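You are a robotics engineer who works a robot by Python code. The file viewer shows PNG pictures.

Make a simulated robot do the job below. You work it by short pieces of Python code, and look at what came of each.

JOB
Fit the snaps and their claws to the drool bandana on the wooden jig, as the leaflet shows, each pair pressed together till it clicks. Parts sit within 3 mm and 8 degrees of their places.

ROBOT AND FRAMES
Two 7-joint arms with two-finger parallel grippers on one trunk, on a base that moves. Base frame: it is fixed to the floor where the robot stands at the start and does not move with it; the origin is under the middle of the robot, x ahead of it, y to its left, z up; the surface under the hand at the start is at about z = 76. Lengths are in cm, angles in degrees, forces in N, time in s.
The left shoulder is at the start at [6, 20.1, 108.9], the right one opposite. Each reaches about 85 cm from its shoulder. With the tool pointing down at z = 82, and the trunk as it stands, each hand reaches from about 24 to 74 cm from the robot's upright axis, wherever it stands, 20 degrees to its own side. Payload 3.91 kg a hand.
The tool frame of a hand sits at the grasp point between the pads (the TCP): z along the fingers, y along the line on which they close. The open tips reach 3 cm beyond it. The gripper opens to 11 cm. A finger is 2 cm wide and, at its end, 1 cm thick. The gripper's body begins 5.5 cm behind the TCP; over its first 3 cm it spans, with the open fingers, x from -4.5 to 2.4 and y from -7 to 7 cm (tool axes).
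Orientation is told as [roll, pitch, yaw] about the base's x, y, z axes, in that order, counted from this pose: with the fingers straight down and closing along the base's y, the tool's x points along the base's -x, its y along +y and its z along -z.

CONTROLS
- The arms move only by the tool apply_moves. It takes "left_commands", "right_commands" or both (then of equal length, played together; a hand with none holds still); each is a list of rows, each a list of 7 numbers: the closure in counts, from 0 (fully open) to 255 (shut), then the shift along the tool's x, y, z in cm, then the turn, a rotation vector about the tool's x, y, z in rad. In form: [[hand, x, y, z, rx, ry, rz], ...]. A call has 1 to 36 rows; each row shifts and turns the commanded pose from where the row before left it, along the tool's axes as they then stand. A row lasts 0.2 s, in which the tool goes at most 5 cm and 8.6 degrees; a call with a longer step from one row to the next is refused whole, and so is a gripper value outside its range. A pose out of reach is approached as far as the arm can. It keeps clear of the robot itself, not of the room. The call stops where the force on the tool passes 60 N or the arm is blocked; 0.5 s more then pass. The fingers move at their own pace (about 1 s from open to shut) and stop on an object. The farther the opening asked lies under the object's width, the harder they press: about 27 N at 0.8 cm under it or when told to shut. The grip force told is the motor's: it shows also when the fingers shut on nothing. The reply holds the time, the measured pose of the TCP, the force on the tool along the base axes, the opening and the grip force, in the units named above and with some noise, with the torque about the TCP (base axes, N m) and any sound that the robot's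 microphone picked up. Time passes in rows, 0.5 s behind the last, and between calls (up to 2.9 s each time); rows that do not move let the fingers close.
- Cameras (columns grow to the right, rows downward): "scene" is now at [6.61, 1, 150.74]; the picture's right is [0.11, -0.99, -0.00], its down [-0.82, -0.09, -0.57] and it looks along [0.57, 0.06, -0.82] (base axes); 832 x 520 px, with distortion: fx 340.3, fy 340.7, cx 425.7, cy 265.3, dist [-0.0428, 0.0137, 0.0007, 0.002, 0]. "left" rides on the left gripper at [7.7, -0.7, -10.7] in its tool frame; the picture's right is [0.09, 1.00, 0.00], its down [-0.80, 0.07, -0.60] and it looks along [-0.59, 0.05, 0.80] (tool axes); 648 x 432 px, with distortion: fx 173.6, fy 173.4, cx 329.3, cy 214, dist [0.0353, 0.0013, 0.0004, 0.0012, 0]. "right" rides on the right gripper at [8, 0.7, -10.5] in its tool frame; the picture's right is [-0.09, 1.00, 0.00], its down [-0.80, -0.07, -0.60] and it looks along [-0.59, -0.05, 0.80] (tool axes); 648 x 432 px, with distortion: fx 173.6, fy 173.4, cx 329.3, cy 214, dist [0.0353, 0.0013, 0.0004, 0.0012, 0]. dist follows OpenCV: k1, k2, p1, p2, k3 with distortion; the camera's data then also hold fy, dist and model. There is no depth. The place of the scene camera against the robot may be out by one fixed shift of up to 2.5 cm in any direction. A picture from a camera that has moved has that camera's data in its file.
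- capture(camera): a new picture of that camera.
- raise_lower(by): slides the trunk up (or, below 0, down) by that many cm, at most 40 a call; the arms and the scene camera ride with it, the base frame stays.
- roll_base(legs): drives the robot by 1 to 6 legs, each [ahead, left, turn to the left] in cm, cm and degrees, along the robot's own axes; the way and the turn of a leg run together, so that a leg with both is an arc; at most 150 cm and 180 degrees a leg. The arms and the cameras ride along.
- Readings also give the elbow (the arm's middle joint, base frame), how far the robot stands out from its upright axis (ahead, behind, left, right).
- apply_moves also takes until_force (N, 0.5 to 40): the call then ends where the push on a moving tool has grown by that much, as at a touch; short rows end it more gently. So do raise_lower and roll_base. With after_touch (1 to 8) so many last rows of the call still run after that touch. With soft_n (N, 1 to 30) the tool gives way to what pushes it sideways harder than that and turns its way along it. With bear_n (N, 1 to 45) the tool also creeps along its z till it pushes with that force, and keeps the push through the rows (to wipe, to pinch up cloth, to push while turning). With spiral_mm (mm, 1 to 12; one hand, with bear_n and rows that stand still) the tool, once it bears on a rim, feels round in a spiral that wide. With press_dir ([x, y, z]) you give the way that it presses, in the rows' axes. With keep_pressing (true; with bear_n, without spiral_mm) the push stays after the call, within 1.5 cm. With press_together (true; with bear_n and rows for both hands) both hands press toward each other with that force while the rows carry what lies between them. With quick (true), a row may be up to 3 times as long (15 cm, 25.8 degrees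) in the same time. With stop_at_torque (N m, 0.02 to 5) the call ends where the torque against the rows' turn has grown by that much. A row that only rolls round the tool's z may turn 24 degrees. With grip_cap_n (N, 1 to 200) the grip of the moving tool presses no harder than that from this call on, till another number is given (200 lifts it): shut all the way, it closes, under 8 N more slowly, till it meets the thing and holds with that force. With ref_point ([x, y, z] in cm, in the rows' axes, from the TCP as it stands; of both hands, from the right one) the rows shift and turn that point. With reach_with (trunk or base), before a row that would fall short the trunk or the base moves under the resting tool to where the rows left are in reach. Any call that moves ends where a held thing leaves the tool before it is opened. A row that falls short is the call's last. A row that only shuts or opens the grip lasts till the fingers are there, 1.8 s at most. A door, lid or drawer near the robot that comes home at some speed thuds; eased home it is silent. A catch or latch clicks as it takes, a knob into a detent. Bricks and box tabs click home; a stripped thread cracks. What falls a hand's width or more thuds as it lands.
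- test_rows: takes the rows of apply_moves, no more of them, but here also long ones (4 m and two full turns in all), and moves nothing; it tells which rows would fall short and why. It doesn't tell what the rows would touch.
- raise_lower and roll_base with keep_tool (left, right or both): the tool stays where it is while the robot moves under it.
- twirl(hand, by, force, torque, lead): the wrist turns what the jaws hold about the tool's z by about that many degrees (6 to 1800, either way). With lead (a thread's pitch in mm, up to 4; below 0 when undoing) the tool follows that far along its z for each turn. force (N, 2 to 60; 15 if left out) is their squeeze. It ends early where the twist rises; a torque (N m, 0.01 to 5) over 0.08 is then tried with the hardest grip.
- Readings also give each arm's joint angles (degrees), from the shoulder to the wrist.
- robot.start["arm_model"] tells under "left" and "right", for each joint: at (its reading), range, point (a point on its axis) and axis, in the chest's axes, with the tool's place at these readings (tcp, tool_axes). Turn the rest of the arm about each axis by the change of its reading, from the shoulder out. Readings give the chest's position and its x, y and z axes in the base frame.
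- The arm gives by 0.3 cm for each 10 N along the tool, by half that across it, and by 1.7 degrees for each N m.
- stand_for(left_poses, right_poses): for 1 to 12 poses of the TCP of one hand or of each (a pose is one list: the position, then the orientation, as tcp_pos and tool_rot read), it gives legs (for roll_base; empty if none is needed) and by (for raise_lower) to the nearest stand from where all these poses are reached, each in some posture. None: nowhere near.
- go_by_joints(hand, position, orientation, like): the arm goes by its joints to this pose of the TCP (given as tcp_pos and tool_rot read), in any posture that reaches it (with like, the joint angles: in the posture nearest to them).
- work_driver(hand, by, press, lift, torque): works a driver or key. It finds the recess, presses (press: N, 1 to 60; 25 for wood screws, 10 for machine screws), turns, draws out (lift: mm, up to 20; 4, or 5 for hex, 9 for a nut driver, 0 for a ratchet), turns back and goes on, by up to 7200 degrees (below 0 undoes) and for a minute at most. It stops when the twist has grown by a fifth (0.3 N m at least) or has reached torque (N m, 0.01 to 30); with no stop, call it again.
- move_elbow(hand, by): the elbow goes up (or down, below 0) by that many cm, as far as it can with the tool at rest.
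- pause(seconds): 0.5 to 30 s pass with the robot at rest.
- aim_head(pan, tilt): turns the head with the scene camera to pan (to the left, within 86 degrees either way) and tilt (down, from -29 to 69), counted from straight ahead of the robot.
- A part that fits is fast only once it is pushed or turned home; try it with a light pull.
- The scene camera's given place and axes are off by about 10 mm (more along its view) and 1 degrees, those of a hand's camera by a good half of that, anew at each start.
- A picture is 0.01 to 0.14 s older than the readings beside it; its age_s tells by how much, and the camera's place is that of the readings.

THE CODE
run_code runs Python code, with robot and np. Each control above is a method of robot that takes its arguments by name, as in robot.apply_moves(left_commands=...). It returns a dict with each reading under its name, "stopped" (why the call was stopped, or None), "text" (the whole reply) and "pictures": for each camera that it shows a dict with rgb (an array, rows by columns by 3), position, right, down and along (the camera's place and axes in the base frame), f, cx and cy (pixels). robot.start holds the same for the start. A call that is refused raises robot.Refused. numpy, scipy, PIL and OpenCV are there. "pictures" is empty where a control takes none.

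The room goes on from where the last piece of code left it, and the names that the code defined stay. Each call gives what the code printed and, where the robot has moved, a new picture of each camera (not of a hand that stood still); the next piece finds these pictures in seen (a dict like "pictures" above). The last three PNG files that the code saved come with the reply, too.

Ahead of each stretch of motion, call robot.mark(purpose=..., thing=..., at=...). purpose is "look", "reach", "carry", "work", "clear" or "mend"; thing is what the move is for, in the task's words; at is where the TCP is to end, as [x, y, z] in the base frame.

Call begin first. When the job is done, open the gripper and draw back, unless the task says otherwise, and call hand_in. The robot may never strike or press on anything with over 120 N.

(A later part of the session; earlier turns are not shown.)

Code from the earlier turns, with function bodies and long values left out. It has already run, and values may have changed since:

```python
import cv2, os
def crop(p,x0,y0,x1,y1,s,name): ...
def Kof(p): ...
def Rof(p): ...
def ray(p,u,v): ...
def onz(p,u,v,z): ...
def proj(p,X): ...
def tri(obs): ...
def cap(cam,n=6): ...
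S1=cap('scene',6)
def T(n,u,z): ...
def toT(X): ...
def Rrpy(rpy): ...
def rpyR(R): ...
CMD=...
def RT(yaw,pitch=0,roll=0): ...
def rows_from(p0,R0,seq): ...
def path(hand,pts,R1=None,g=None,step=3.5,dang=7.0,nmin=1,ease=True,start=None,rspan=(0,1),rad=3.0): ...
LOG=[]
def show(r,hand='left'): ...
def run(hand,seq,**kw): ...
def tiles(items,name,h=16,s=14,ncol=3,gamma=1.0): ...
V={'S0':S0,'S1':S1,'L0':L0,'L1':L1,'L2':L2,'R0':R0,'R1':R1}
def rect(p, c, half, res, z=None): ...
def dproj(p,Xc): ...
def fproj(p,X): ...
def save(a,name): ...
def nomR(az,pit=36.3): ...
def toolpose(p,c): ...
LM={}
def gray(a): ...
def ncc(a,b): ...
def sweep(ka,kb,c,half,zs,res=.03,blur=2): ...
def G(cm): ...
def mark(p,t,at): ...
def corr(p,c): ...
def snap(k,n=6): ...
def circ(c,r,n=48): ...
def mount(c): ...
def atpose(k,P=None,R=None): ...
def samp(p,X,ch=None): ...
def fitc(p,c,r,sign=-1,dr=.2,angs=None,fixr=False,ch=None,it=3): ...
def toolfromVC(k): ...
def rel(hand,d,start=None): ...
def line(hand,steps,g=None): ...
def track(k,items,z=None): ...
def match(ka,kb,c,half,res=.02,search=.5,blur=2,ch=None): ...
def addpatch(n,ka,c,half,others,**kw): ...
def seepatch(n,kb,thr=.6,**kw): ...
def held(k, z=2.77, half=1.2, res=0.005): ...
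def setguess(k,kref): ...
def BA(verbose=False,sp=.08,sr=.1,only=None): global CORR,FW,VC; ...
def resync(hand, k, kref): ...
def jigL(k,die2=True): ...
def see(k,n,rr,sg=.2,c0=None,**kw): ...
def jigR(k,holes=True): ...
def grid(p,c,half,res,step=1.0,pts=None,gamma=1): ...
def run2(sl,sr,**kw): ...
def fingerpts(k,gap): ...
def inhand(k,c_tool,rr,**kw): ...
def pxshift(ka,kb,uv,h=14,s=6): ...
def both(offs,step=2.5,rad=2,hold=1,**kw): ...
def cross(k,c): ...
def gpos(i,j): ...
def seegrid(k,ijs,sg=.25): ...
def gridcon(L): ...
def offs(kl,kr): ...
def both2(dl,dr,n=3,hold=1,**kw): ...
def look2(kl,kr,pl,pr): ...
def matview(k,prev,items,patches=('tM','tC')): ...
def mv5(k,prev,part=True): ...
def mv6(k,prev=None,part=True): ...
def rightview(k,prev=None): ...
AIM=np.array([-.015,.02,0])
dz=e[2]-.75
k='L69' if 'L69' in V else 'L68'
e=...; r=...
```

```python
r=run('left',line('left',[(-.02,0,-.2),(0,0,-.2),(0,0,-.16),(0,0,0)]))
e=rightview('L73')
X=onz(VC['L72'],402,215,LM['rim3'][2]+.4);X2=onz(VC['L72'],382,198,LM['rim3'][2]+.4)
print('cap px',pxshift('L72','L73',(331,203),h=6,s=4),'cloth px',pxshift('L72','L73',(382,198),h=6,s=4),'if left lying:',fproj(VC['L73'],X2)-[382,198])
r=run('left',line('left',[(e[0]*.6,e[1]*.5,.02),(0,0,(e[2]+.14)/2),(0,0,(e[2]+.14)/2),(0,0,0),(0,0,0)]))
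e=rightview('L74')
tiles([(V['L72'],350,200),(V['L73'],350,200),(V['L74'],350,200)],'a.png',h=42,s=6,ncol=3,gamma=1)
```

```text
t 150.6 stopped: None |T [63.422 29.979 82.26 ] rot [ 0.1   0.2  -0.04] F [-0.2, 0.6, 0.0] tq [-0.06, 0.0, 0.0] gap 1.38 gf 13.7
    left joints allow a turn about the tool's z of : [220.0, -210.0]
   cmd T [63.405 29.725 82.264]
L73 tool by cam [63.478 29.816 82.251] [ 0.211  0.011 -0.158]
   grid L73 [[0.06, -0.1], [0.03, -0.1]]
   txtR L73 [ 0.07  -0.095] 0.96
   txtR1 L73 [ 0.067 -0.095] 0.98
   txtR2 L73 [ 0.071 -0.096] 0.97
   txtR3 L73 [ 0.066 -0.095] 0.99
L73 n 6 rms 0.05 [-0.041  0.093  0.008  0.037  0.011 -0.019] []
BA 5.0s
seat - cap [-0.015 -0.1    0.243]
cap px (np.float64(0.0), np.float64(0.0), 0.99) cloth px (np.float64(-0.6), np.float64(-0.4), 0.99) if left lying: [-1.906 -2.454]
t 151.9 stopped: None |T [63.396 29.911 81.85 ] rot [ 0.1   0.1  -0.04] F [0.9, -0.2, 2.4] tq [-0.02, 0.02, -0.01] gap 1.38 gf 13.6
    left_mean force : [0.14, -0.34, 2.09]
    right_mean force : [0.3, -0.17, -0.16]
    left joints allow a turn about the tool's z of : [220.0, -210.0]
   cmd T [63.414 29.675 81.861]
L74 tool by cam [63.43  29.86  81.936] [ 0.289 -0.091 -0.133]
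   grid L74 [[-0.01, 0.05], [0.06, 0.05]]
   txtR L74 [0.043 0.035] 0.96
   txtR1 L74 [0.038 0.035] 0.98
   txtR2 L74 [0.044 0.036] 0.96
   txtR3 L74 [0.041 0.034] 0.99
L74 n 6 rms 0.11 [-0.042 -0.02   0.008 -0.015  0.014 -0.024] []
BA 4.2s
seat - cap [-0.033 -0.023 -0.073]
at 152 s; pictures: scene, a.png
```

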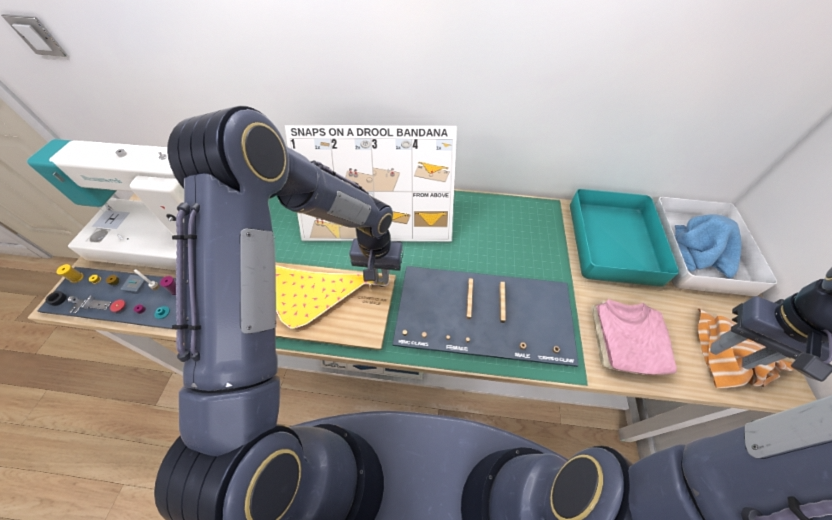

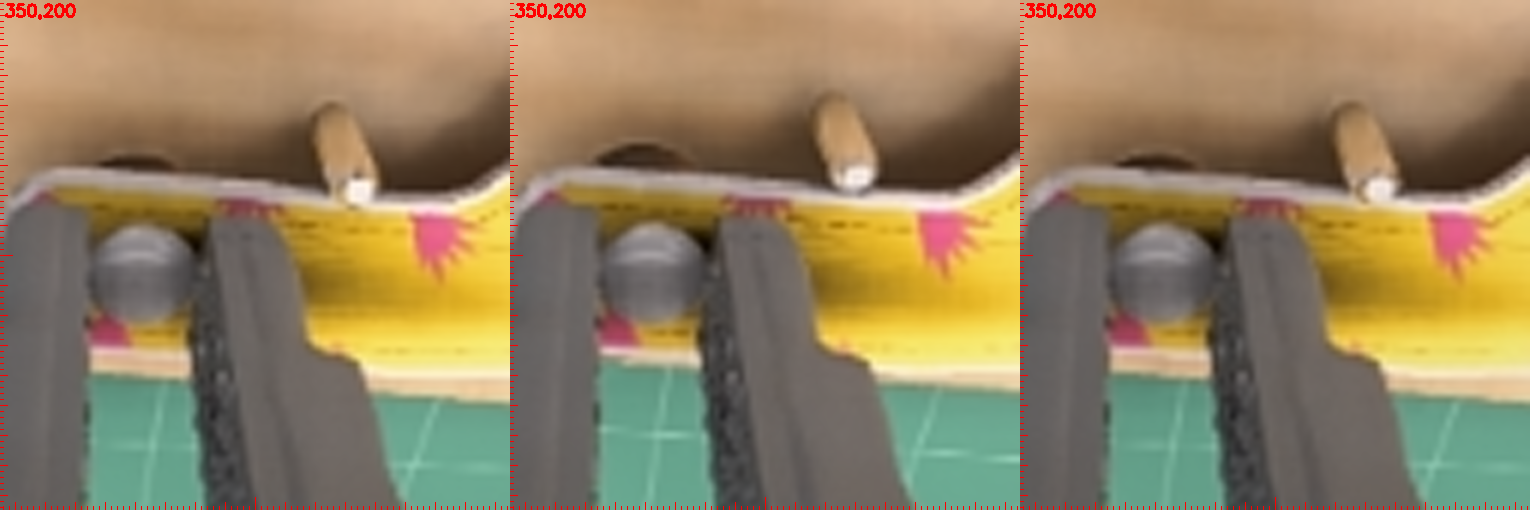

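```python
mark("clear","drool bandana with its snaps",T(48,40,102))
r=run('left',line('left',[(0,0,0)],g=G(2.05)))
r=run('left',line('left',[(0,0,-1.0),(0,0,-1.8)]))
e=rightview('L75');p=VC['L75']
c,ra,er=fitc(p,LM['rim3']+[0,0,.55],.75,ch=(0,0,1),dr=.2);print('cap',toT(c-LM['rim3']),ra,er)
P0=toT(CMD['left'][0])
r=run('left',path('left',[T(P0[0]-1,P0[1]+1,90),T(48,40,102)],RT(0),0,step=3.5,rad=3))
snap('L76');snap('S3')
for n in ('txtL','txtR'): seepatch(n,'L76',blur=4);seepatch(n,'S3',blur=4)
track('L76',(('p1',.52),('p2',.52),('p3',.41)));seepatch('bob','L76',blur=4)
track('S3',(('p1',.52),('p2',.52)))
BA(only=['L76','S3']);p=VC['L76']
for n in ('die1','die2'):
    c,ra,er=fitc(p,LM[n]+[0,0,.6],.7,ch=(-1,0,1),dr=.2);print('female',n,toT(c-LM[n]),ra,er)
c,ra,er=fitc(p,LM['rim3']+[0,0,.55],.75,ch=(0,0,1),dr=.2);print('cap',toT(c-LM['rim3']),ra,er)
tiles([(V['L75'],332,190,fproj(VC['L75'],circ(LM['rim3']+[0,0,.55],.75)))],'a.png',h=32,s=11,ncol=1)
z=LM['die1'][2]+.55
save(np.vstack([grid(VC[k],(57.5,48,z),(10.5,22),.03,step=100,pts=np.vstack([toT(circ(LM[n],.9,12)) for n in ('die1','die2','rim3')])) for k in ('L76','S3')]),'b.png')
```

```text
t 152.9 stopped: None |T [63.404 29.965 81.82 ] rot [ 0.1   0.2  -0.04] F [0.8, 0.0, 1.8] tq [-0.01, 0.02, 0.02] gap 2.06 gf 0.1
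    left_mean force : [0.2, 0.85, 3.29]
    right_mean force : [0.16, 0.18, 0.16]
    left joints allow a turn about the tool's z of : [220.0, -210.0]
   cmd T [63.414 29.675 81.861]
t 153.7 stopped: None |T [63.244 29.949 84.8  ] rot [ 0.1   0.1  -0.04] F [-0.6, 0.2, 0.2] tq [-0.02, 0.02, 0.02] gap 2.08 gf 0.0
    left joints allow a turn about the tool's z of : [220.0, -210.0]
   cmd T [63.414 29.675 84.661]
L75 tool by cam [63.291 29.992 84.744] [ 0.185 -0.088 -0.22 ]
   grid L75 [[-0.06, 0.0], [-0.12, 0.02], [-0.08, -0.02]]
   txtR L75 [-0.05   0.035] 0.98
   txtR1 L75 [-0.049  0.033] 0.98
   txtR2 L75 [-0.053  0.036] 0.99
   txtR3 L75 [-0.048  0.035] 0.99
L75 n 7 rms 0.08 [ 0.027 -0.041  0.028 -0.015 -0.035  0.051] []
BA 3.8s
seat - cap [-0.083 -0.163  2.764]
cap [ 0.017 -0.068  0.55 ] 0.7588344120949739 0.012336514965888053
t 156.2 stopped: None |T [ 48.083  40.134 101.91 ] rot [ 0.5   0.1  -0.14] F [0.5, 0.0, -0.3] tq [0.01, -0.02, 0.04] gap 11.02 gf 0.0
    left joints allow a turn about the tool's z of : [190.0, -160.0]
   cmd T [ 48.  40. 102.]
L76 tool by cam [ 48.001  40.123 102.039] [ 0.303  0.036 -0.225]
   txtL L76 [-0.138  0.039] 0.74
   txtL S3 [-0.344 -0.5  ] 0.24
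   txtR L76 [-0.178 -0.047] 0.88
   txtR S3 [-0.126  0.026] 0.78
   p1 [-0.205 -0.035] 0.52 0.018
   p2 [-0.187 -0.074] 0.518 0.016
   p3 [-0.172 -0.102] 0.409 0.023
   bob L76 [-0.108  0.061] 0.93
   p1 [-0.088  0.064] 0.493 0.011
   p2 [-0.073  0.052] 0.524 0.009
L76 n 6 rms 0.09 [ 0.118 -0.014 -0.067 -0.013 -0.074  0.052] []
S3 n 3 rms 0.06 [ 0.005 -0.01   0.009 -0.014 -0.024 -0.014] []
BA 4.6s
female die1 [-0.031 -0.016  0.6  ] 0.507364747639545 0.024614015045277462
female die2 [-0.029  0.06   0.6  ] 0.939739940240932 0.017464814886870524
cap [ 0.022 -0.078  0.55 ] 0.7416887111382344 0.02148059495213106
at 156 s; pictures: scene, left, a.png, b.png
```

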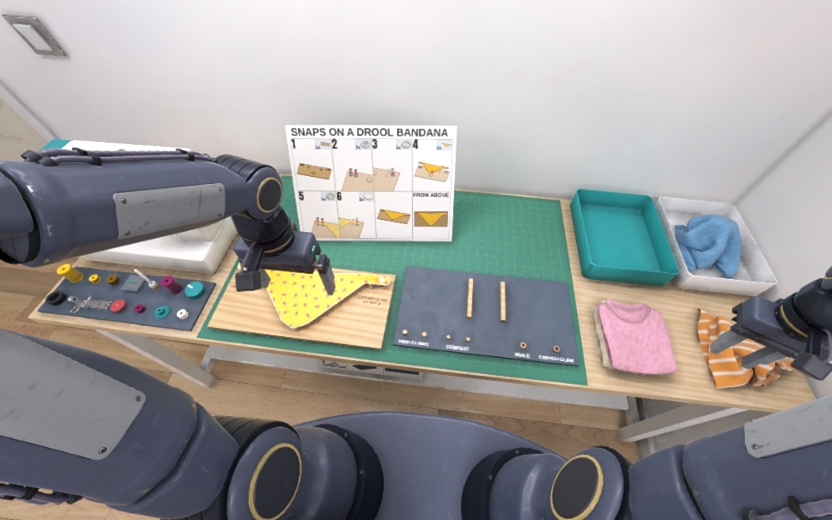

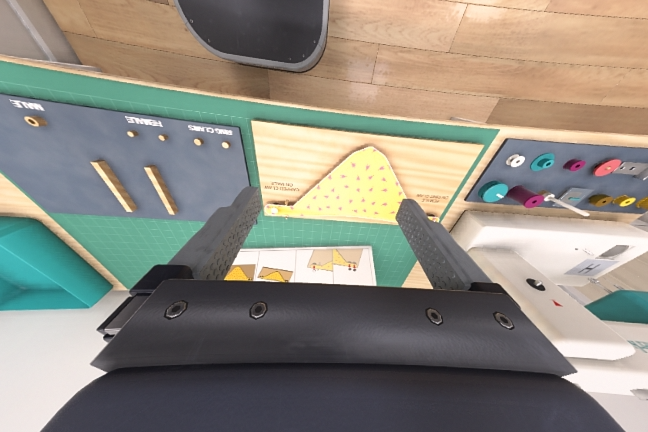

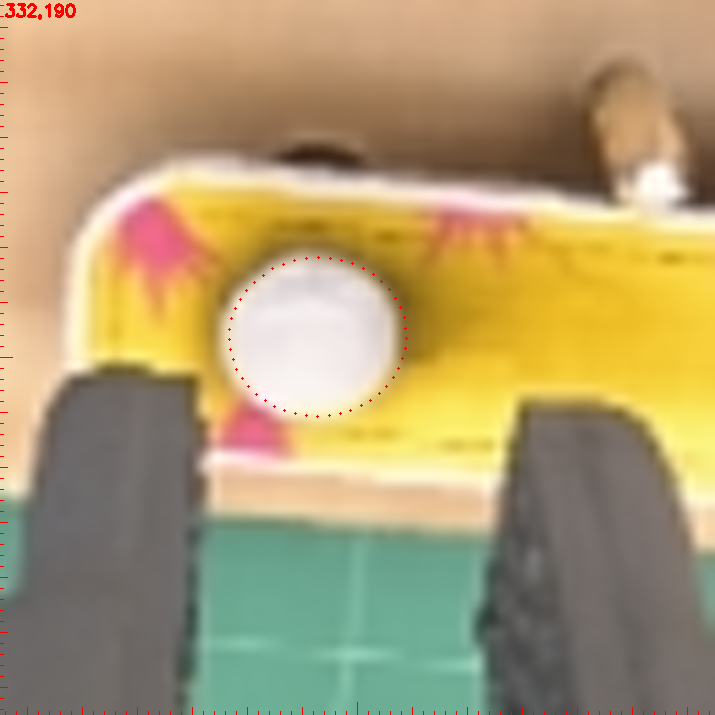

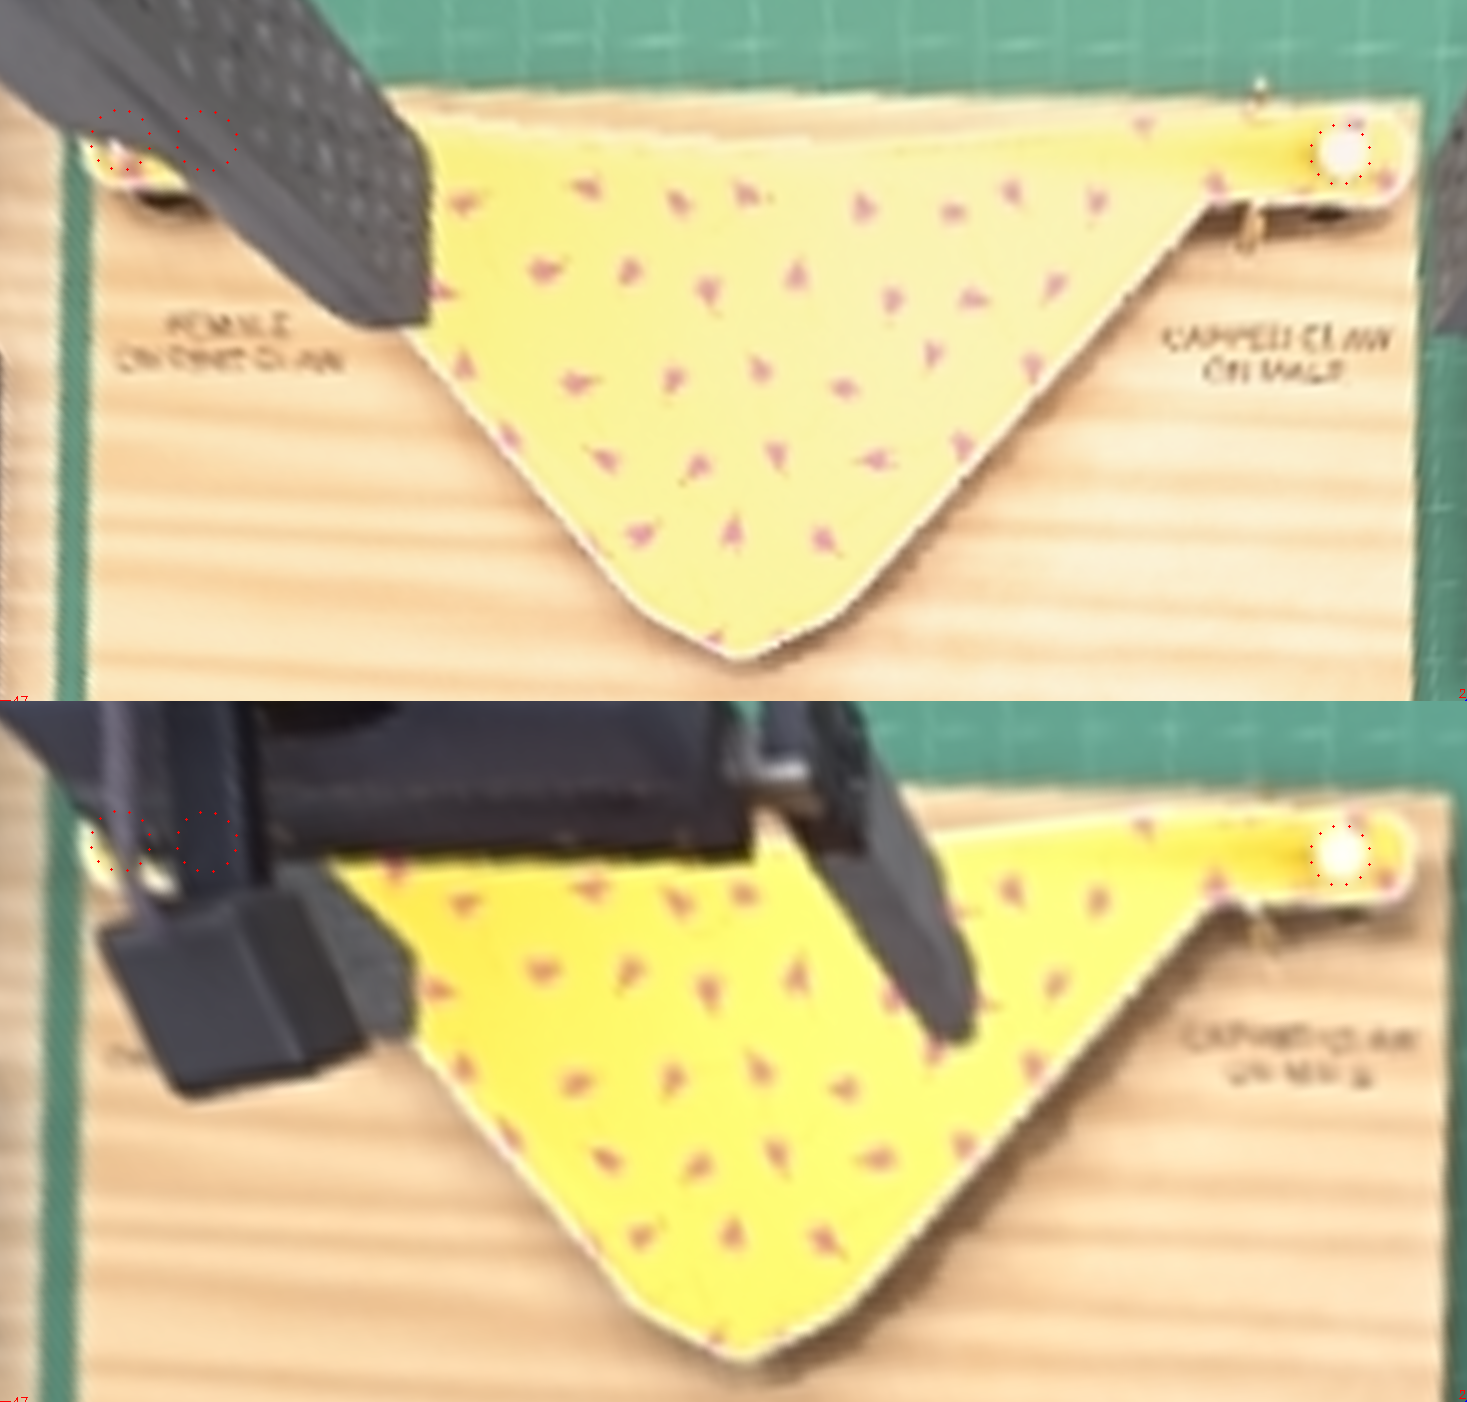

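```python
z=LM['die1'][2]+.4
for c in ((61.9,56.0),(56.9,56.1),(59.9,53.7)):
    for ka in ('L61',):
        m,s=match(ka,'L76',np.array([*c,z]),(.55,.55),blur=4,ch=(0,1,0),search=.3);print(ka,c,m[:2]-c,round(s,2))
mark("clear","drool bandana with its snaps",CMD['right'][0])
r=run('right',line('right',[(0,0,0)],g=0))
snap('S4')
D=np.abs(cv2.GaussianBlur(V['S4']['rgbf'],(0,0),1)-cv2.GaussianBlur(S1['rgbf'],(0,0),1))
save(np.vstack([V['S4']['rgbf'],D*3]),'a.png')
print([ (l['time'],l['heard']) for l in LOG if 'heard' in l])
```

```text
L61 (61.9, 56.0) [ 0.076 -0.183] 0.96
L61 (56.9, 56.1) [ 0.121 -0.146] 0.98
L61 (59.9, 53.7) [ 0.106 -0.179] 0.96
t 157.8 stopped: None |T [ 44.922 -35.908  98.03 ] rot [  0.1    0.6  -25.04] F [-0.1, -0.1, 0.4] tq [-0.06, 0.02, 0.0] gap 10.97 gf 0.1
    left_mean force : [-0.02, 0.11, -0.09]
    right_mean force : [0.14, 0.12, -0.13]
    right joints allow a turn about the tool's z of : [250.0, -160.0]
   cmd T [ 45. -36.  98.]
[(100.6, 'snap'), (123.7, 'snap'), (149.6, 'snap')]
at 158 s; pictures: scene, right, a.png
```

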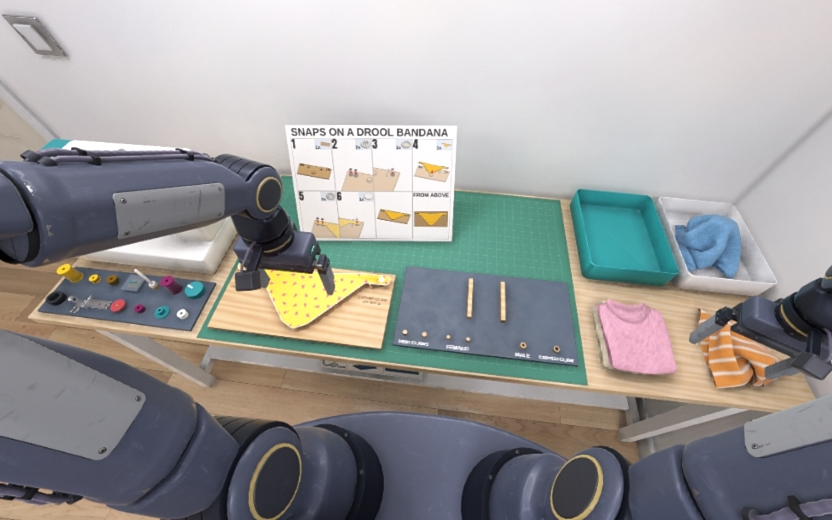

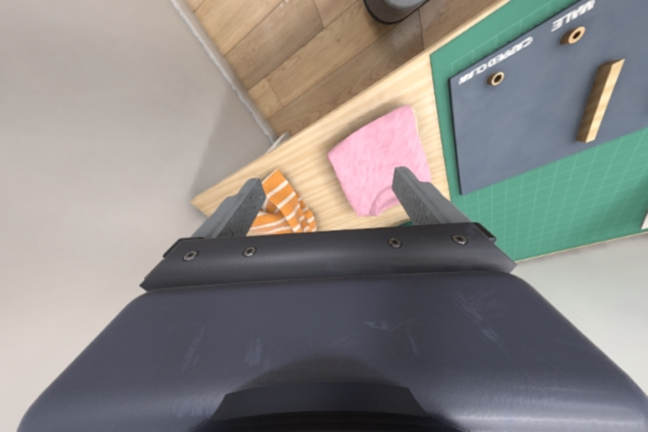

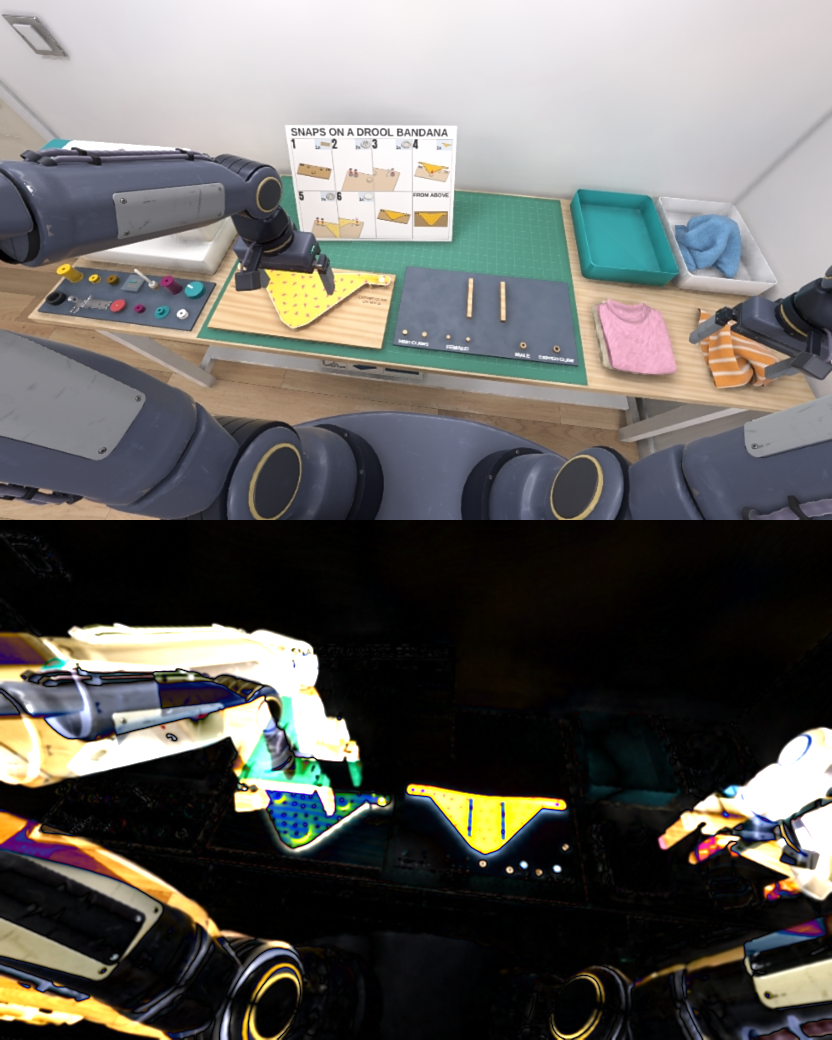

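```python
z=LM['rim3'][2]+.4
# flowers, from the top view of L76
fl=[(57.5-(y-350)*.03,48-(x-733)*.03) for x,y in ((1214,185),(1098,202),(1012,192),(955,211),(1056,286),(973,298),(893,300),(862,208),(796,276),(745,195),(679,203),(709,290),(630,271),(588,188),(545,270),(760,370),(845,388),(932,354),(777,455),(877,459),(734,534),(674,378),(578,383),(465,202),(464,368))]
def solve(views):
    out=[]
    for c in fl:
        ob=[(VC[views[0]],*fproj(VC[views[0]],T(*c,z)))]
        for k in views[1:]:
            uv=fproj(VC[k],T(*c,z))
            if not(8<uv[0]<V[k]['rgb'].shape[1]-14 and 8<uv[1]<420): continue
            m,s=match(views[0],k,np.array([*c,z]),(.55,.55),blur=5,ch=(0,1,0),search=.45)
            if s>.88: ob.append((VC[k],*fproj(VC[k],T(*m))))
        if len(ob)==len(views): out.append(toT(tri(ob)[0]))
    return np.array(out)
A=solve(['L76','L75','S3'])
zdie=np.interp(A[:,1],[29.8,66.4],[LM['rim3'][2],LM['die1'][2]])
print('height of cloth top over die rims:');print(np.c_[A[:,:2],A[:,2]-zdie])
for c in fl[:12]:
    m,s=match('L67','L75',np.array([*c,z]),(.55,.55),blur=4,ch=(0,1,0),search=.4);print(np.round(c,1),m[:2]-c,round(s,2))
```

```text
height of cloth top over die rims:
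[[62.434 33.563  0.431]
 [61.988 37.047  0.358]
 [62.28  39.644  0.41 ]
 [59.455 38.309  0.389]
 [59.728 46.118  0.404]
 [62.181 47.687  0.405]
 [61.948 49.641  0.394]
 [59.337 48.738  0.378]
 [59.91  51.116  0.388]
 [62.402 52.338  0.374]
 [59.961 53.707  0.36 ]
 [56.912 47.204  0.401]
 [56.397 44.649  0.366]
 [54.382 46.69   0.392]
 [54.278 43.665  0.378]
 [56.706 49.802  0.383]
 [62.016 56.086  0.356]]
[62.4 33.6] [ 0.009 -0.161] 0.97
[61.9 37. ] [-0.004 -0.163] 1.0
[62.2 39.6] [ 0.005 -0.175] 1.0
[61.7 41.3] [ 0.022 -0.186] 1.0
[59.4 38.3] [ 0.009 -0.156] 0.99
[59.1 40.8] [ 0.019 -0.161] 1.0
[59.  43.2] [ 0.036 -0.169] 1.0
[61.8 44.1] [ 0.038 -0.181] 1.0
[59.7 46.1] [ 0.048 -0.178] 1.0
[62.2 47.6] [ 0.051 -0.204] 1.0
[61.9 49.6] [ 0.058 -0.215] 1.0
[59.3 48.7] [ 0.061 -0.194] 1.0
at 158 s; pictures: none, as the robot has not moved
```

Request:
hand_in()

```text
Handed in.
```

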